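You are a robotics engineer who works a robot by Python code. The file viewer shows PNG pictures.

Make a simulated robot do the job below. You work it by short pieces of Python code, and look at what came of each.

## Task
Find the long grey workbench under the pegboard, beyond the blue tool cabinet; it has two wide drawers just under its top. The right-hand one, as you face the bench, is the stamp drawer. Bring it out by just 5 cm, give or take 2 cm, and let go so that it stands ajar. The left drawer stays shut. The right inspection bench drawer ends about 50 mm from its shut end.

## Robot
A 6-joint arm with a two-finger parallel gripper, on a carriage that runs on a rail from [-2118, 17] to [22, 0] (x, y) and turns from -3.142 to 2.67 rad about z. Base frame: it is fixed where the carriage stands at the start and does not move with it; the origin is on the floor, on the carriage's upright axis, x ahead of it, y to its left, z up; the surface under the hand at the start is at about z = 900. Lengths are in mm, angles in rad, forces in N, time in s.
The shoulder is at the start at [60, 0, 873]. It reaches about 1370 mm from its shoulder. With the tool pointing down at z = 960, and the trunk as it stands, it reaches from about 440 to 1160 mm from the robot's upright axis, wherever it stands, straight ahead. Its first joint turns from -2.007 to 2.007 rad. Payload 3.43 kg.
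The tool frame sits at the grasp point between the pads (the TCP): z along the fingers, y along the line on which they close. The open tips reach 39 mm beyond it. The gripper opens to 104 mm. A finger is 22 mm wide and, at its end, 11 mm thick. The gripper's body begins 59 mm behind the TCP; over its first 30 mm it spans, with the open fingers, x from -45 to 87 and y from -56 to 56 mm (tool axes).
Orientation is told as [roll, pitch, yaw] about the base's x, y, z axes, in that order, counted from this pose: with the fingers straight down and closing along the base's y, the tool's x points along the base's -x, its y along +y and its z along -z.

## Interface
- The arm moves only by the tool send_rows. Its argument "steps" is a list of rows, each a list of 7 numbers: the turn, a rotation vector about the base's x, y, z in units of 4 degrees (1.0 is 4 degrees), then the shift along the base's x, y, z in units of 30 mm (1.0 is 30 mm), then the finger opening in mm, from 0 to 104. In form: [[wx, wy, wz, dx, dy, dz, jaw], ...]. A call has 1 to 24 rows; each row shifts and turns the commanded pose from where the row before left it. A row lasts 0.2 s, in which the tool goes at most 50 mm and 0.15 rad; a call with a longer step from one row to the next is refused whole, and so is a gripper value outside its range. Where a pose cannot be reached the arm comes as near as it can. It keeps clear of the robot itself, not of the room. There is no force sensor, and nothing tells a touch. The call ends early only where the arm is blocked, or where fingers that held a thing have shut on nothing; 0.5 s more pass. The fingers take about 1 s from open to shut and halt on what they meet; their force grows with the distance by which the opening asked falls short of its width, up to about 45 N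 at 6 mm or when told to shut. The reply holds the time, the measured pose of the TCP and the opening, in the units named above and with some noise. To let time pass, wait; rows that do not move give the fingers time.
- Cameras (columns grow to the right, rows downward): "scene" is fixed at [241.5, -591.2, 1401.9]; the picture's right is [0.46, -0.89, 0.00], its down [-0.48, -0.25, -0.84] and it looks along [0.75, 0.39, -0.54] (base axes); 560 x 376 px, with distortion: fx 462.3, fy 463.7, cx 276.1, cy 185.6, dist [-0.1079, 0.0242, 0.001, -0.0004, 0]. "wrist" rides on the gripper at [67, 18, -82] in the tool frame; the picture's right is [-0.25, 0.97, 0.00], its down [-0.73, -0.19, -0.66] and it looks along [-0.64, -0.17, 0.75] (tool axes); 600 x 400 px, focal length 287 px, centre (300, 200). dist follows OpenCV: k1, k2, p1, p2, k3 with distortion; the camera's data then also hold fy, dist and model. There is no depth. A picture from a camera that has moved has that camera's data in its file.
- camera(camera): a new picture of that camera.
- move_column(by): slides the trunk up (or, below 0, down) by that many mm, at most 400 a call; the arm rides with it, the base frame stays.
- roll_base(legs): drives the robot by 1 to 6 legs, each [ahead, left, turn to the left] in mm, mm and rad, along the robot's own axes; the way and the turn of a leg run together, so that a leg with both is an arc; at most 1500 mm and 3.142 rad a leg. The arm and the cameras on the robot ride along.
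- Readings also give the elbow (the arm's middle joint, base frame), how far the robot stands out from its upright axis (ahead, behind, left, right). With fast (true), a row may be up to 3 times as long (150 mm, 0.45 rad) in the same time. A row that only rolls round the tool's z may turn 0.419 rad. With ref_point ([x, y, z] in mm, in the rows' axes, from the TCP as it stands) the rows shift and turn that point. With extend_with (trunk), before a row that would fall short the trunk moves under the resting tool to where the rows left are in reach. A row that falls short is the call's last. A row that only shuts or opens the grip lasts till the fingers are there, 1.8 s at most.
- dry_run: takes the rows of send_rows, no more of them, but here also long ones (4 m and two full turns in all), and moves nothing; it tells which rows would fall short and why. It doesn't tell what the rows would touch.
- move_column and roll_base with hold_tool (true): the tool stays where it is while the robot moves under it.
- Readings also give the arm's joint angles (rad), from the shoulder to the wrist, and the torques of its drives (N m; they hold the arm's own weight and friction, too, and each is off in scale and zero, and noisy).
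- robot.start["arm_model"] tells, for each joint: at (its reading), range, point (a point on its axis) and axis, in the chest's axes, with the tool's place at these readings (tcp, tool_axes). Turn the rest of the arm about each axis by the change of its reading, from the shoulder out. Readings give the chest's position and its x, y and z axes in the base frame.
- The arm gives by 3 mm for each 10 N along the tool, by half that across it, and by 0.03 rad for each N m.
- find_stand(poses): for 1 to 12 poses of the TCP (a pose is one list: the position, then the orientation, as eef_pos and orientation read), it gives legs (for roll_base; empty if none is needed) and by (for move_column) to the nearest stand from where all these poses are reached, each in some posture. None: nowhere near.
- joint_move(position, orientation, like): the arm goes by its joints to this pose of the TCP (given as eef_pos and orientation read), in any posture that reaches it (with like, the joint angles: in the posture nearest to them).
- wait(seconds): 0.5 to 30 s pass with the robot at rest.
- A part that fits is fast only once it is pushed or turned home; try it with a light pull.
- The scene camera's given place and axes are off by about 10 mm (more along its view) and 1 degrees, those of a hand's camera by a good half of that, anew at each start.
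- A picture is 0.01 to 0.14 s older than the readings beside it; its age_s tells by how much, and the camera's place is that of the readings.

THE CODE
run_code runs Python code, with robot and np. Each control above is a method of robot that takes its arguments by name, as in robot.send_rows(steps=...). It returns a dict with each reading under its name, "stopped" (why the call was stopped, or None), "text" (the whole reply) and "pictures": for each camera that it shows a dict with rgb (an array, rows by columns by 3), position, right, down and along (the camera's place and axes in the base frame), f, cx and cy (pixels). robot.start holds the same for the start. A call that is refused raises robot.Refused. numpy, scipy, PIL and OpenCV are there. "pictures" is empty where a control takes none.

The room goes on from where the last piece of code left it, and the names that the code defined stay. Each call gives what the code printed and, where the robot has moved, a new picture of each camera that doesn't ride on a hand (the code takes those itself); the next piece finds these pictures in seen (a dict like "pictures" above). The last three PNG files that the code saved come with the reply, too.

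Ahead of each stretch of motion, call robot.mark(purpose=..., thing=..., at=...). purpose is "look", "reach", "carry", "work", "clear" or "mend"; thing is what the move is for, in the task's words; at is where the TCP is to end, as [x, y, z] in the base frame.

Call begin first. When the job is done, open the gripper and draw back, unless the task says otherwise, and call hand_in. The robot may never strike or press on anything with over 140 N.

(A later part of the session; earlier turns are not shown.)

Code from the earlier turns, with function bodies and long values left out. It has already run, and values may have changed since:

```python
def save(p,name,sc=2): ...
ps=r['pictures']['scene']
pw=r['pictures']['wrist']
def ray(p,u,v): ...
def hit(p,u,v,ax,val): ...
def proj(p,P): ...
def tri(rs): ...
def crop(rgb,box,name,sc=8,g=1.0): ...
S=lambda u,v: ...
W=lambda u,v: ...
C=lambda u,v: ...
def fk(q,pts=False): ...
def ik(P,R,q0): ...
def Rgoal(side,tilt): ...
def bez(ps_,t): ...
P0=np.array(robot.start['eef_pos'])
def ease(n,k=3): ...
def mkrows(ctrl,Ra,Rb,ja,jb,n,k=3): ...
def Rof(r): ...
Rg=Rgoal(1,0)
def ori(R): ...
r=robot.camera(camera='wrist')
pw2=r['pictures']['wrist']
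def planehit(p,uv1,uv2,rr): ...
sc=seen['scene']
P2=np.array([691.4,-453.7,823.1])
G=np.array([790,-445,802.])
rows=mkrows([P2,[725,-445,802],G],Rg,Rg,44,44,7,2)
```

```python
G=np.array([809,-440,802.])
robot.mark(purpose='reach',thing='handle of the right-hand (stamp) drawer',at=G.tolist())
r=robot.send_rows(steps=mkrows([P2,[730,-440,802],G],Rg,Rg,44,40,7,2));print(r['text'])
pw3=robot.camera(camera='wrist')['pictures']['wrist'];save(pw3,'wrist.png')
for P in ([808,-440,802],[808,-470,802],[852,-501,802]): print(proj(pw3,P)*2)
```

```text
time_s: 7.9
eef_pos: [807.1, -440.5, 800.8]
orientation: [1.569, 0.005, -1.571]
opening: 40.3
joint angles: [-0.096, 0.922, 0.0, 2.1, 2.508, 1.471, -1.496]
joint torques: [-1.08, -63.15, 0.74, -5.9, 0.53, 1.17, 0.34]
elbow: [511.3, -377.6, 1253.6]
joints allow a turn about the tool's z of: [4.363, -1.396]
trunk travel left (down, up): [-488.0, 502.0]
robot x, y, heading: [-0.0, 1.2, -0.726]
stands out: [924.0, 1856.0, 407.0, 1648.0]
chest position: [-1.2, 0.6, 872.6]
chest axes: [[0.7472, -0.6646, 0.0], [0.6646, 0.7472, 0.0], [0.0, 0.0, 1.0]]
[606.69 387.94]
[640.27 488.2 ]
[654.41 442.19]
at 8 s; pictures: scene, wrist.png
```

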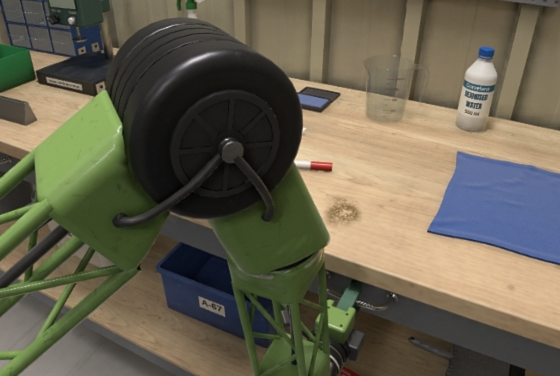

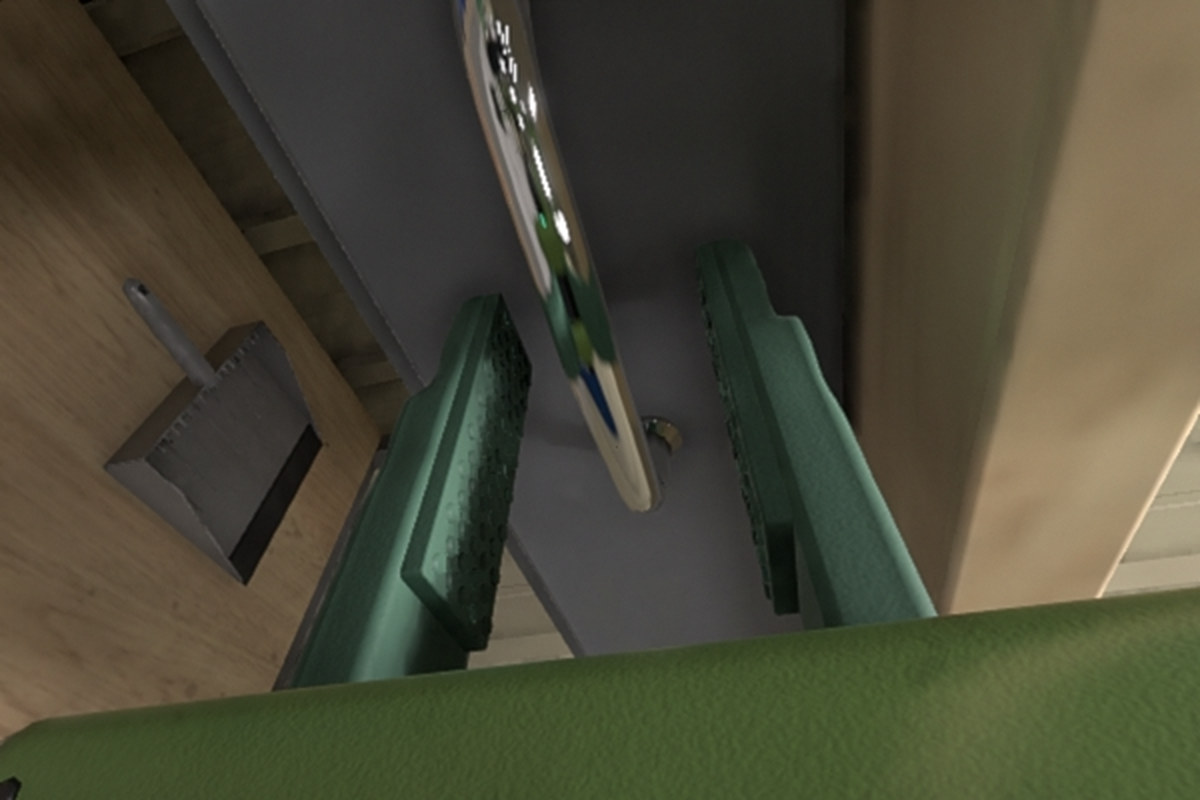

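```python
root0,e=tri([ray(pw2,*W(588,243)),ray(pw3,*W(659,437))]);print(root0,e)
robot.mark(purpose='reach',thing='handle of the right-hand (stamp) drawer',at=G.tolist())
r=robot.send_rows(steps=[[0,0,0,0,0,0,0]]);print(r['text']);rg=r
pw4=robot.camera(camera='wrist')['pictures']['wrist'];save(pw4,'wrist.png')
```

```text
[ 854.03 -500.73  804.03] [np.float64(0.5502437122810429), np.float64(0.5502437122810883)]
time_s: 8.6
eef_pos: [809.4, -439.1, 798.3]
orientation: [1.564, 0.002, -1.573]
opening: 11.3
joint angles: [-0.098, 0.923, 0.0, 2.1, 2.51, 1.47, -1.497]
joint torques: [-0.48, -70.7, 0.18, -7.78, 0.41, 2.81, 0.54]
elbow: [512.2, -379.6, 1251.7]
joints allow a turn about the tool's z of: [4.363, -1.396]
trunk travel left (down, up): [-488.0, 502.0]
robot x, y, heading: [0.1, 1.2, -0.724]
stands out: [921.0, 1856.0, 408.0, 1648.0]
chest position: [-0.8, 0.5, 872.4]
chest axes: [[0.7473, -0.6645, -0.0004], [0.6645, 0.7473, -0.0001], [0.0004, -0.0002, 1.0]]
at 9 s; pictures: scene, wrist.png
```

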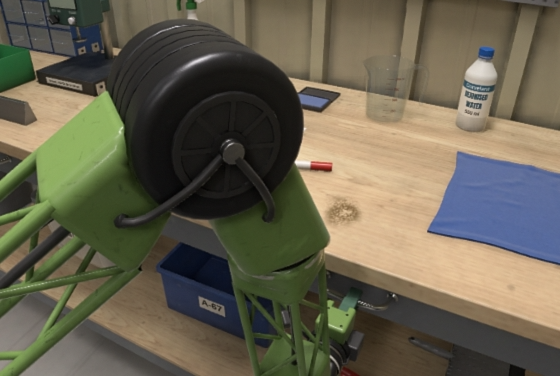

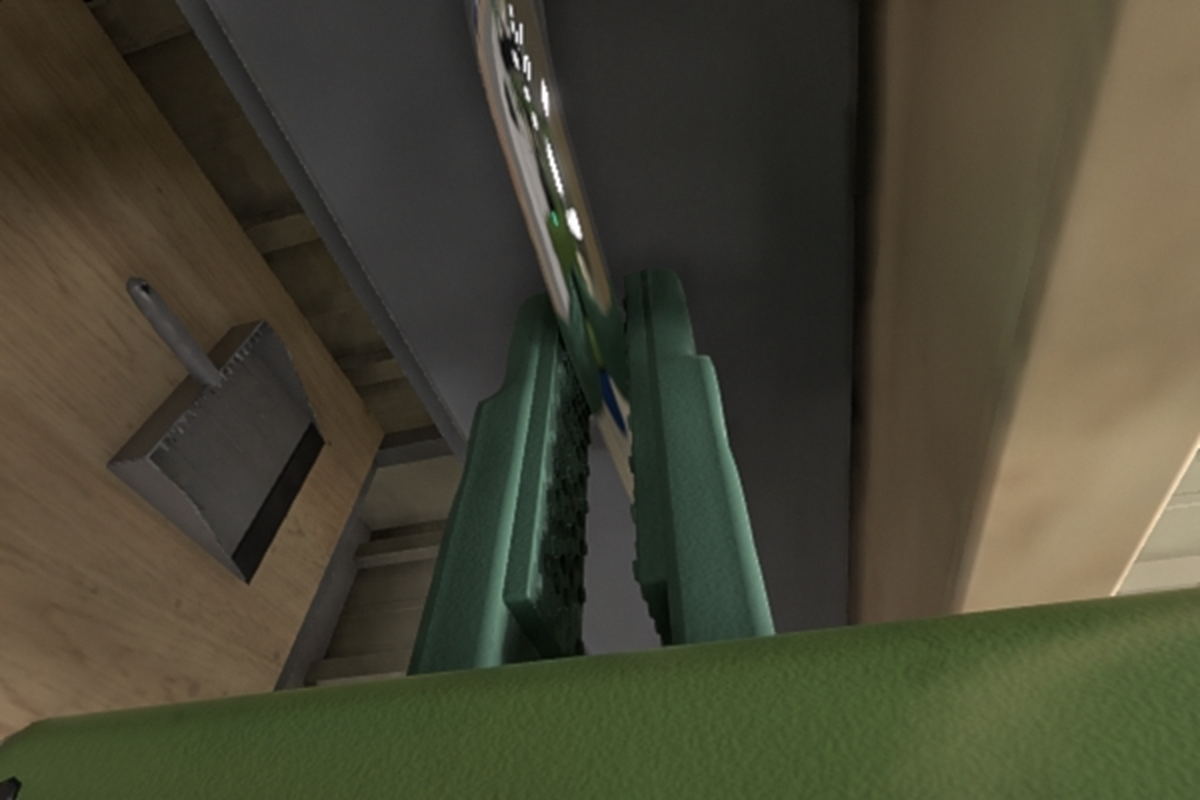

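```python
E=G+[-51,0.4,-2]
robot.mark(purpose='work',thing='right-hand (stamp) drawer',at=E.tolist())
r=robot.send_rows(steps=mkrows([G,E],Rg,Rg,0,0,8,2));print(r['text'])
pw5=robot.camera(camera='wrist')['pictures']['wrist'];save(pw5,'wrist.png')
avg1=np.mean([robot.camera(camera='scene')['pictures']['scene']['rgb'].astype(float) for i in range(6)],0)
crop(avg1,(300,245,430,345),'h.png',10,0.7)
for dx in (0,30,50,70): print(dx,(proj(ps,np.array([850-dx,-506,801.5]))+.5-[300,245])*10)
```

```text
time_s: 10.5
eef_pos: [757.9, -439.8, 798.8]
orientation: [1.569, 0.0, -1.574]
opening: 11.3
joint angles: [-0.052, 0.915, 0.0, 2.19, 2.47, 1.539, -1.546]
joint torques: [0.47, -61.08, -0.1, -3.46, -0.23, 1.21, 0.53]
elbow: [493.5, -396.4, 1257.1]
joints allow a turn about the tool's z of: [4.538, -1.396]
trunk travel left (down, up): [-488.0, 502.0]
robot x, y, heading: [-0.0, 1.2, -0.724]
stands out: [882.0, 1856.0, 408.0, 1648.0]
chest position: [-1.0, 0.6, 872.6]
chest axes: [[0.7473, -0.6645, -0.0002], [0.6645, 0.7473, -0.0001], [0.0002, -0.0001, 1.0]]
0 [925.27 514.85]
30 [877.11 628.4 ]
50 [843.38 707.55]
70 [808.3  789.62]
at 11 s; pictures: scene, wrist.png, h.png
```

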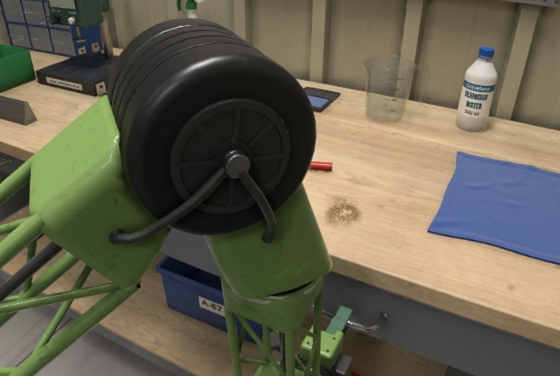

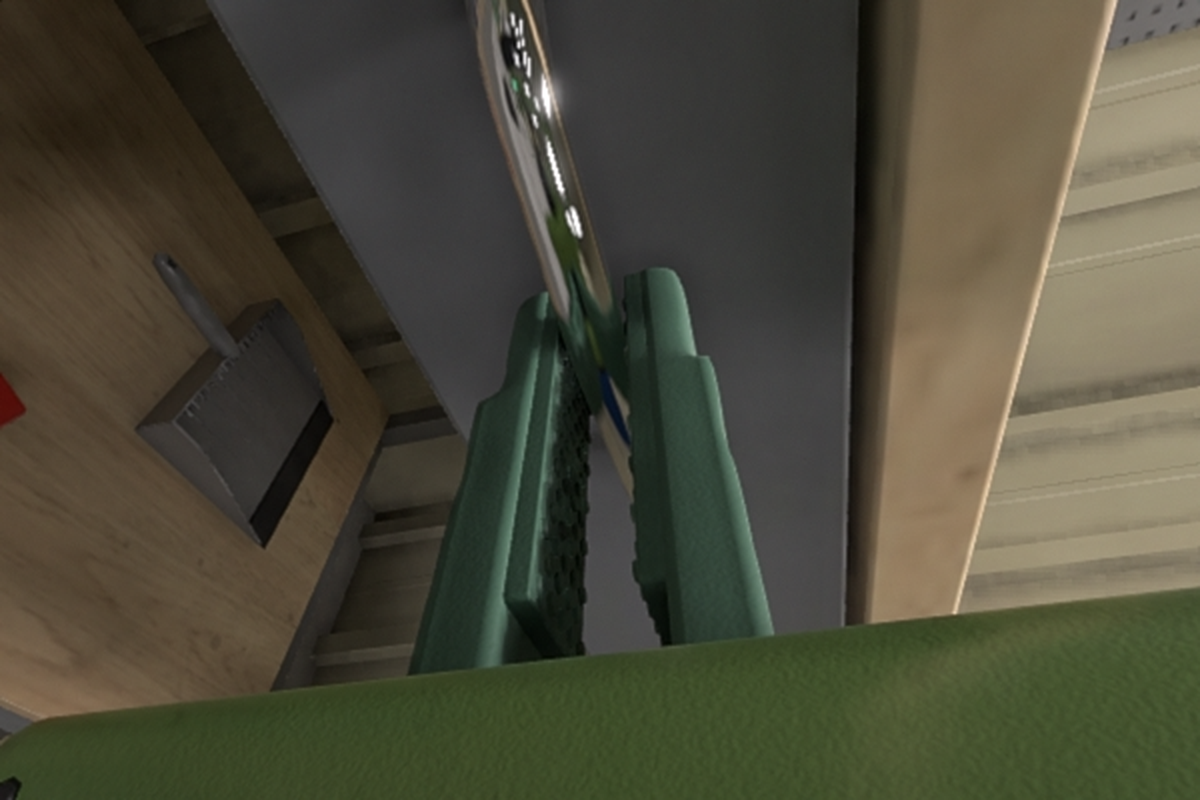

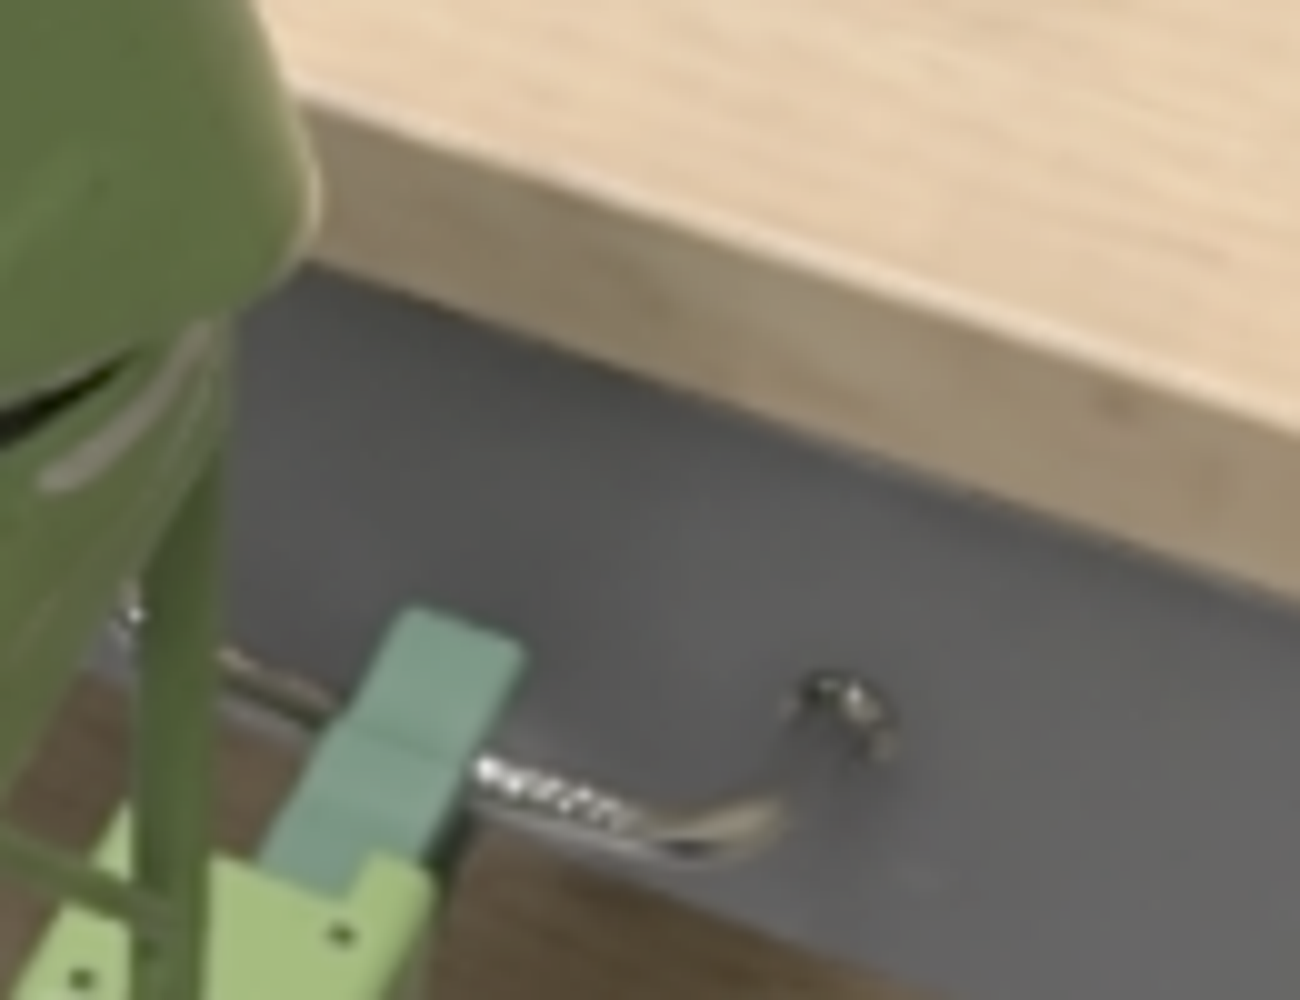

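```python
B=E+[-110,0,0]
rows=[[0,0,0,0,0,0,40]]+mkrows([E,B],Rg,Rg,40,40,6,2)
for row,j in zip(rows[1:],[40,40,40,55,70,80]): row[6]=j
d=robot.dry_run(steps=rows)['text'];print(d)
if 'every row' in d:
    robot.mark(purpose='clear',thing='right-hand (stamp) drawer',at=B.tolist())
    r=robot.send_rows(steps=rows);print(r['text'])
    pw6=robot.camera(camera='wrist')['pictures']['wrist'];save(pw6,'wrist.png')
    avg2=np.mean([robot.camera(camera='scene')['pictures']['scene']['rgb'].astype(float) for i in range(6)],0)
    crop(avg2,(300,245,430,345),'h.png',10,0.7);crop(avg2,(0,0,560,376),'scene.png',3,0.8)
    for dx in (0,30,50,70): print(dx,proj(pw6,root0-[dx,0,0])*2)
# were both fronts flush at the start?
for uv in [(100,328),(500,482),(900,637),(1100,715),(1250,773)]:
    print(hit(ps,(uv[0]+.5)/7-.5,130+(uv[1]+.5)/7-.5,0,850))
```

```text
every row is in reach
time_s: 12.8
eef_pos: [645.6, -438.9, 798.2]
orientation: [1.571, 0.003, -1.576]
opening: 79.9
joint angles: [0.073, 0.911, 0.0, 2.37, 2.34, 1.67, -1.665]
joint torques: [-1.16, -58.87, 0.5, -2.31, 0.01, 1.2, 0.55]
elbow: [445.7, -450.3, 1259.5]
joints allow a turn about the tool's z of: [4.538, -1.222]
trunk travel left (down, up): [-488.0, 502.0]
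robot x, y, heading: [0.1, 1.2, -0.724]
stands out: [809.0, 1856.0, 407.0, 1648.0]
chest position: [-1.1, 0.5, 872.5]
chest axes: [[0.7473, -0.6645, -0.0001], [0.6645, 0.7473, 0.0001], [0.0, -0.0002, 1.0]]
0 [639.52 217.41]
30 [642.88 243.45]
50 [645.44 263.28]
70 [648.3  285.52]
[850.   555.1  751.51]
[850.   318.66 751.72]
[850.   121.71 750.48]
[850.    34.46 749.35]
[850.   -27.01 748.6 ]
at 13 s; pictures: scene, wrist.png, h.png, scene.png
```

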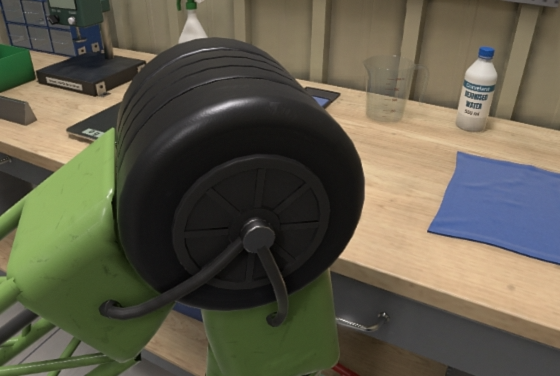

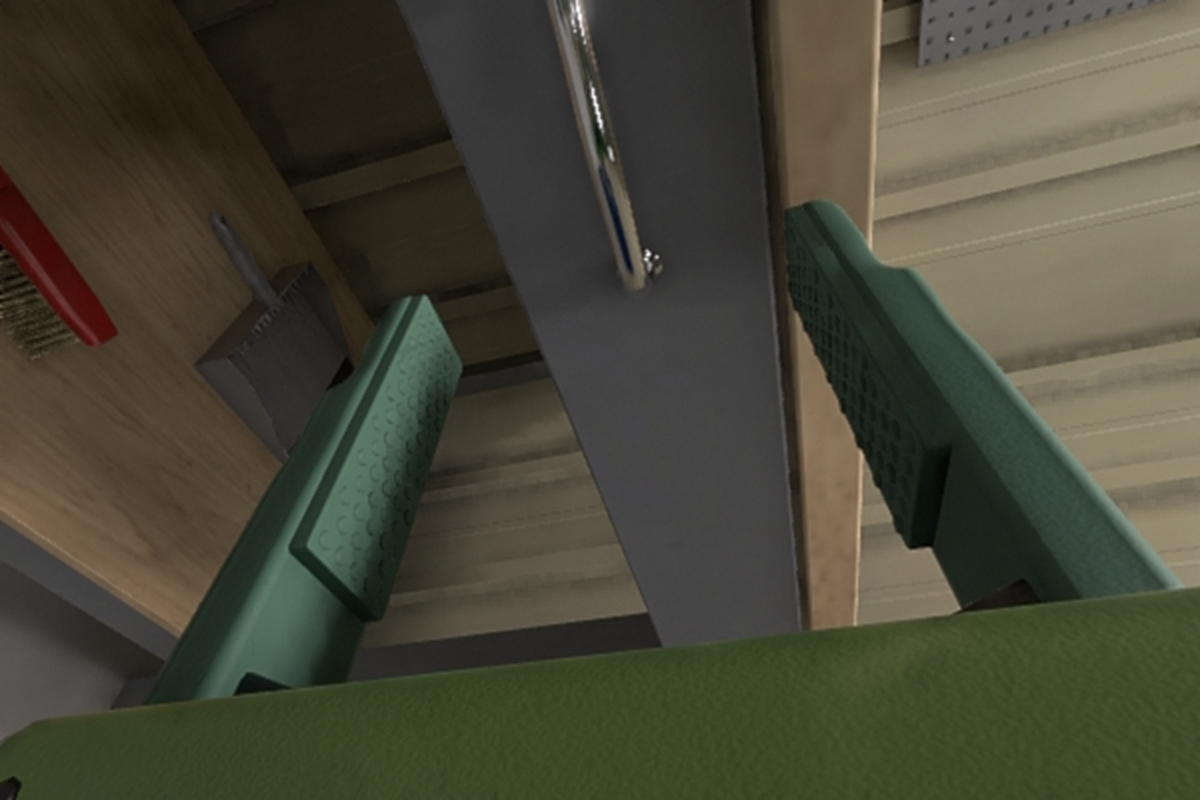

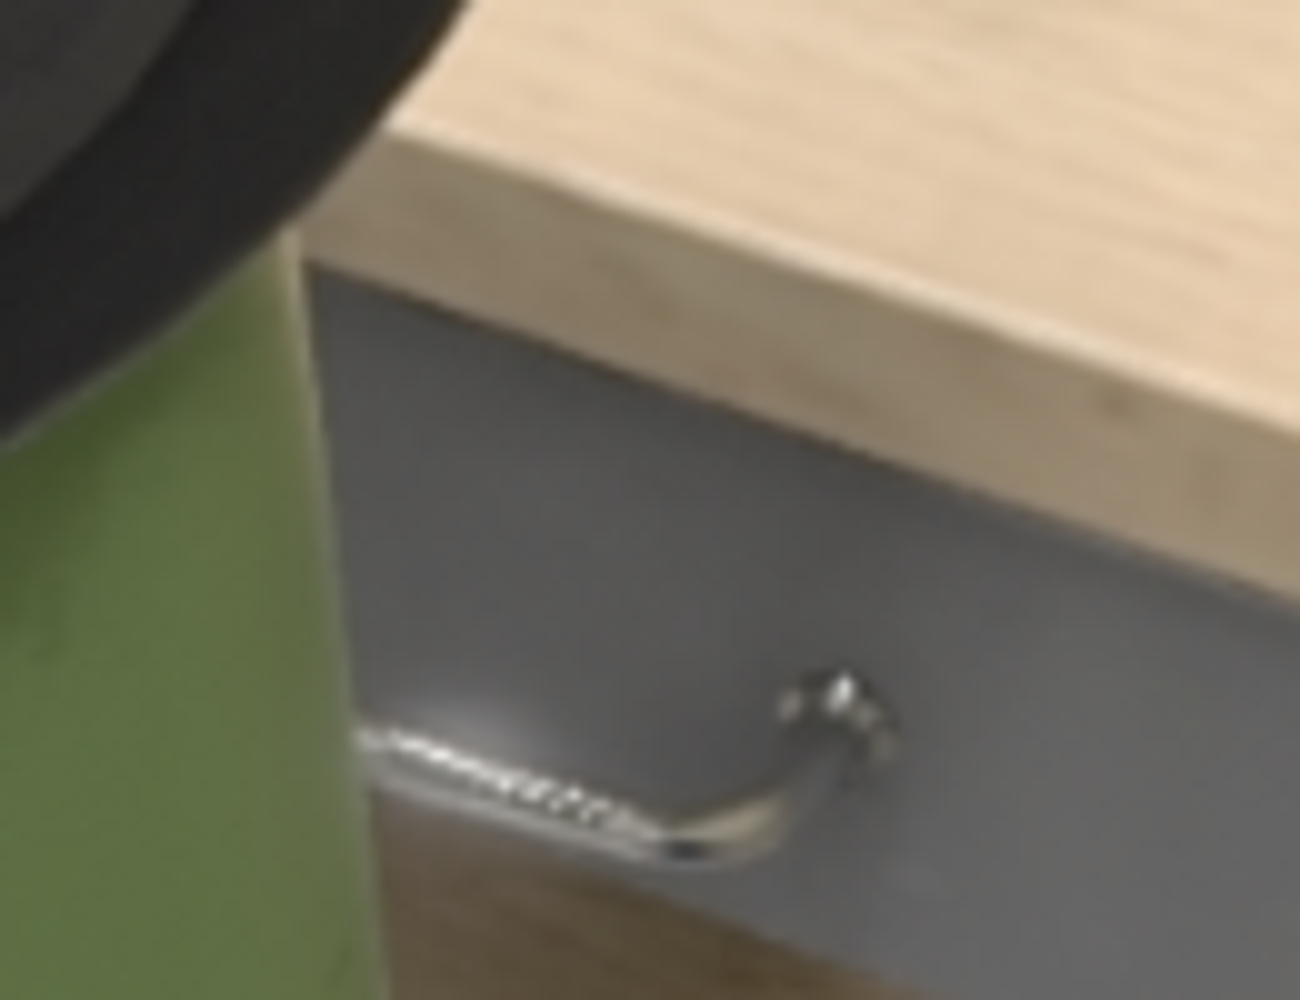

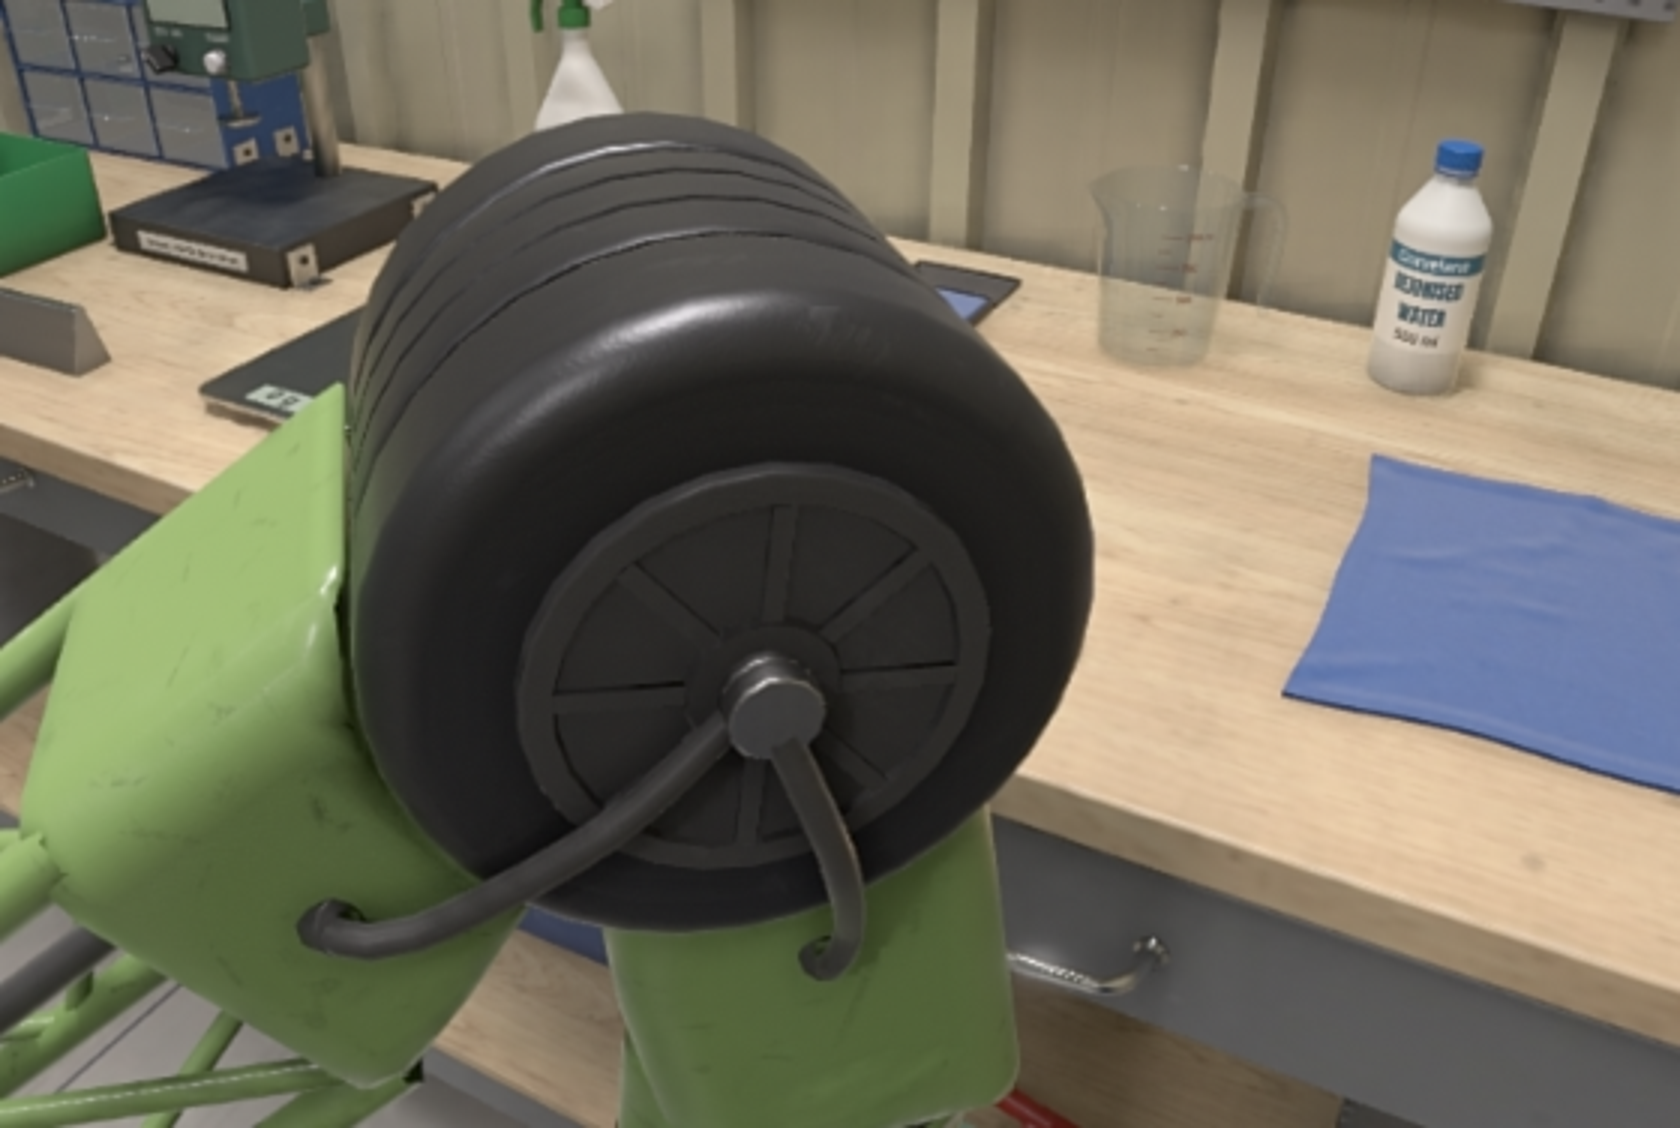

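Request:
hand_in()

```text
Handed in.
```

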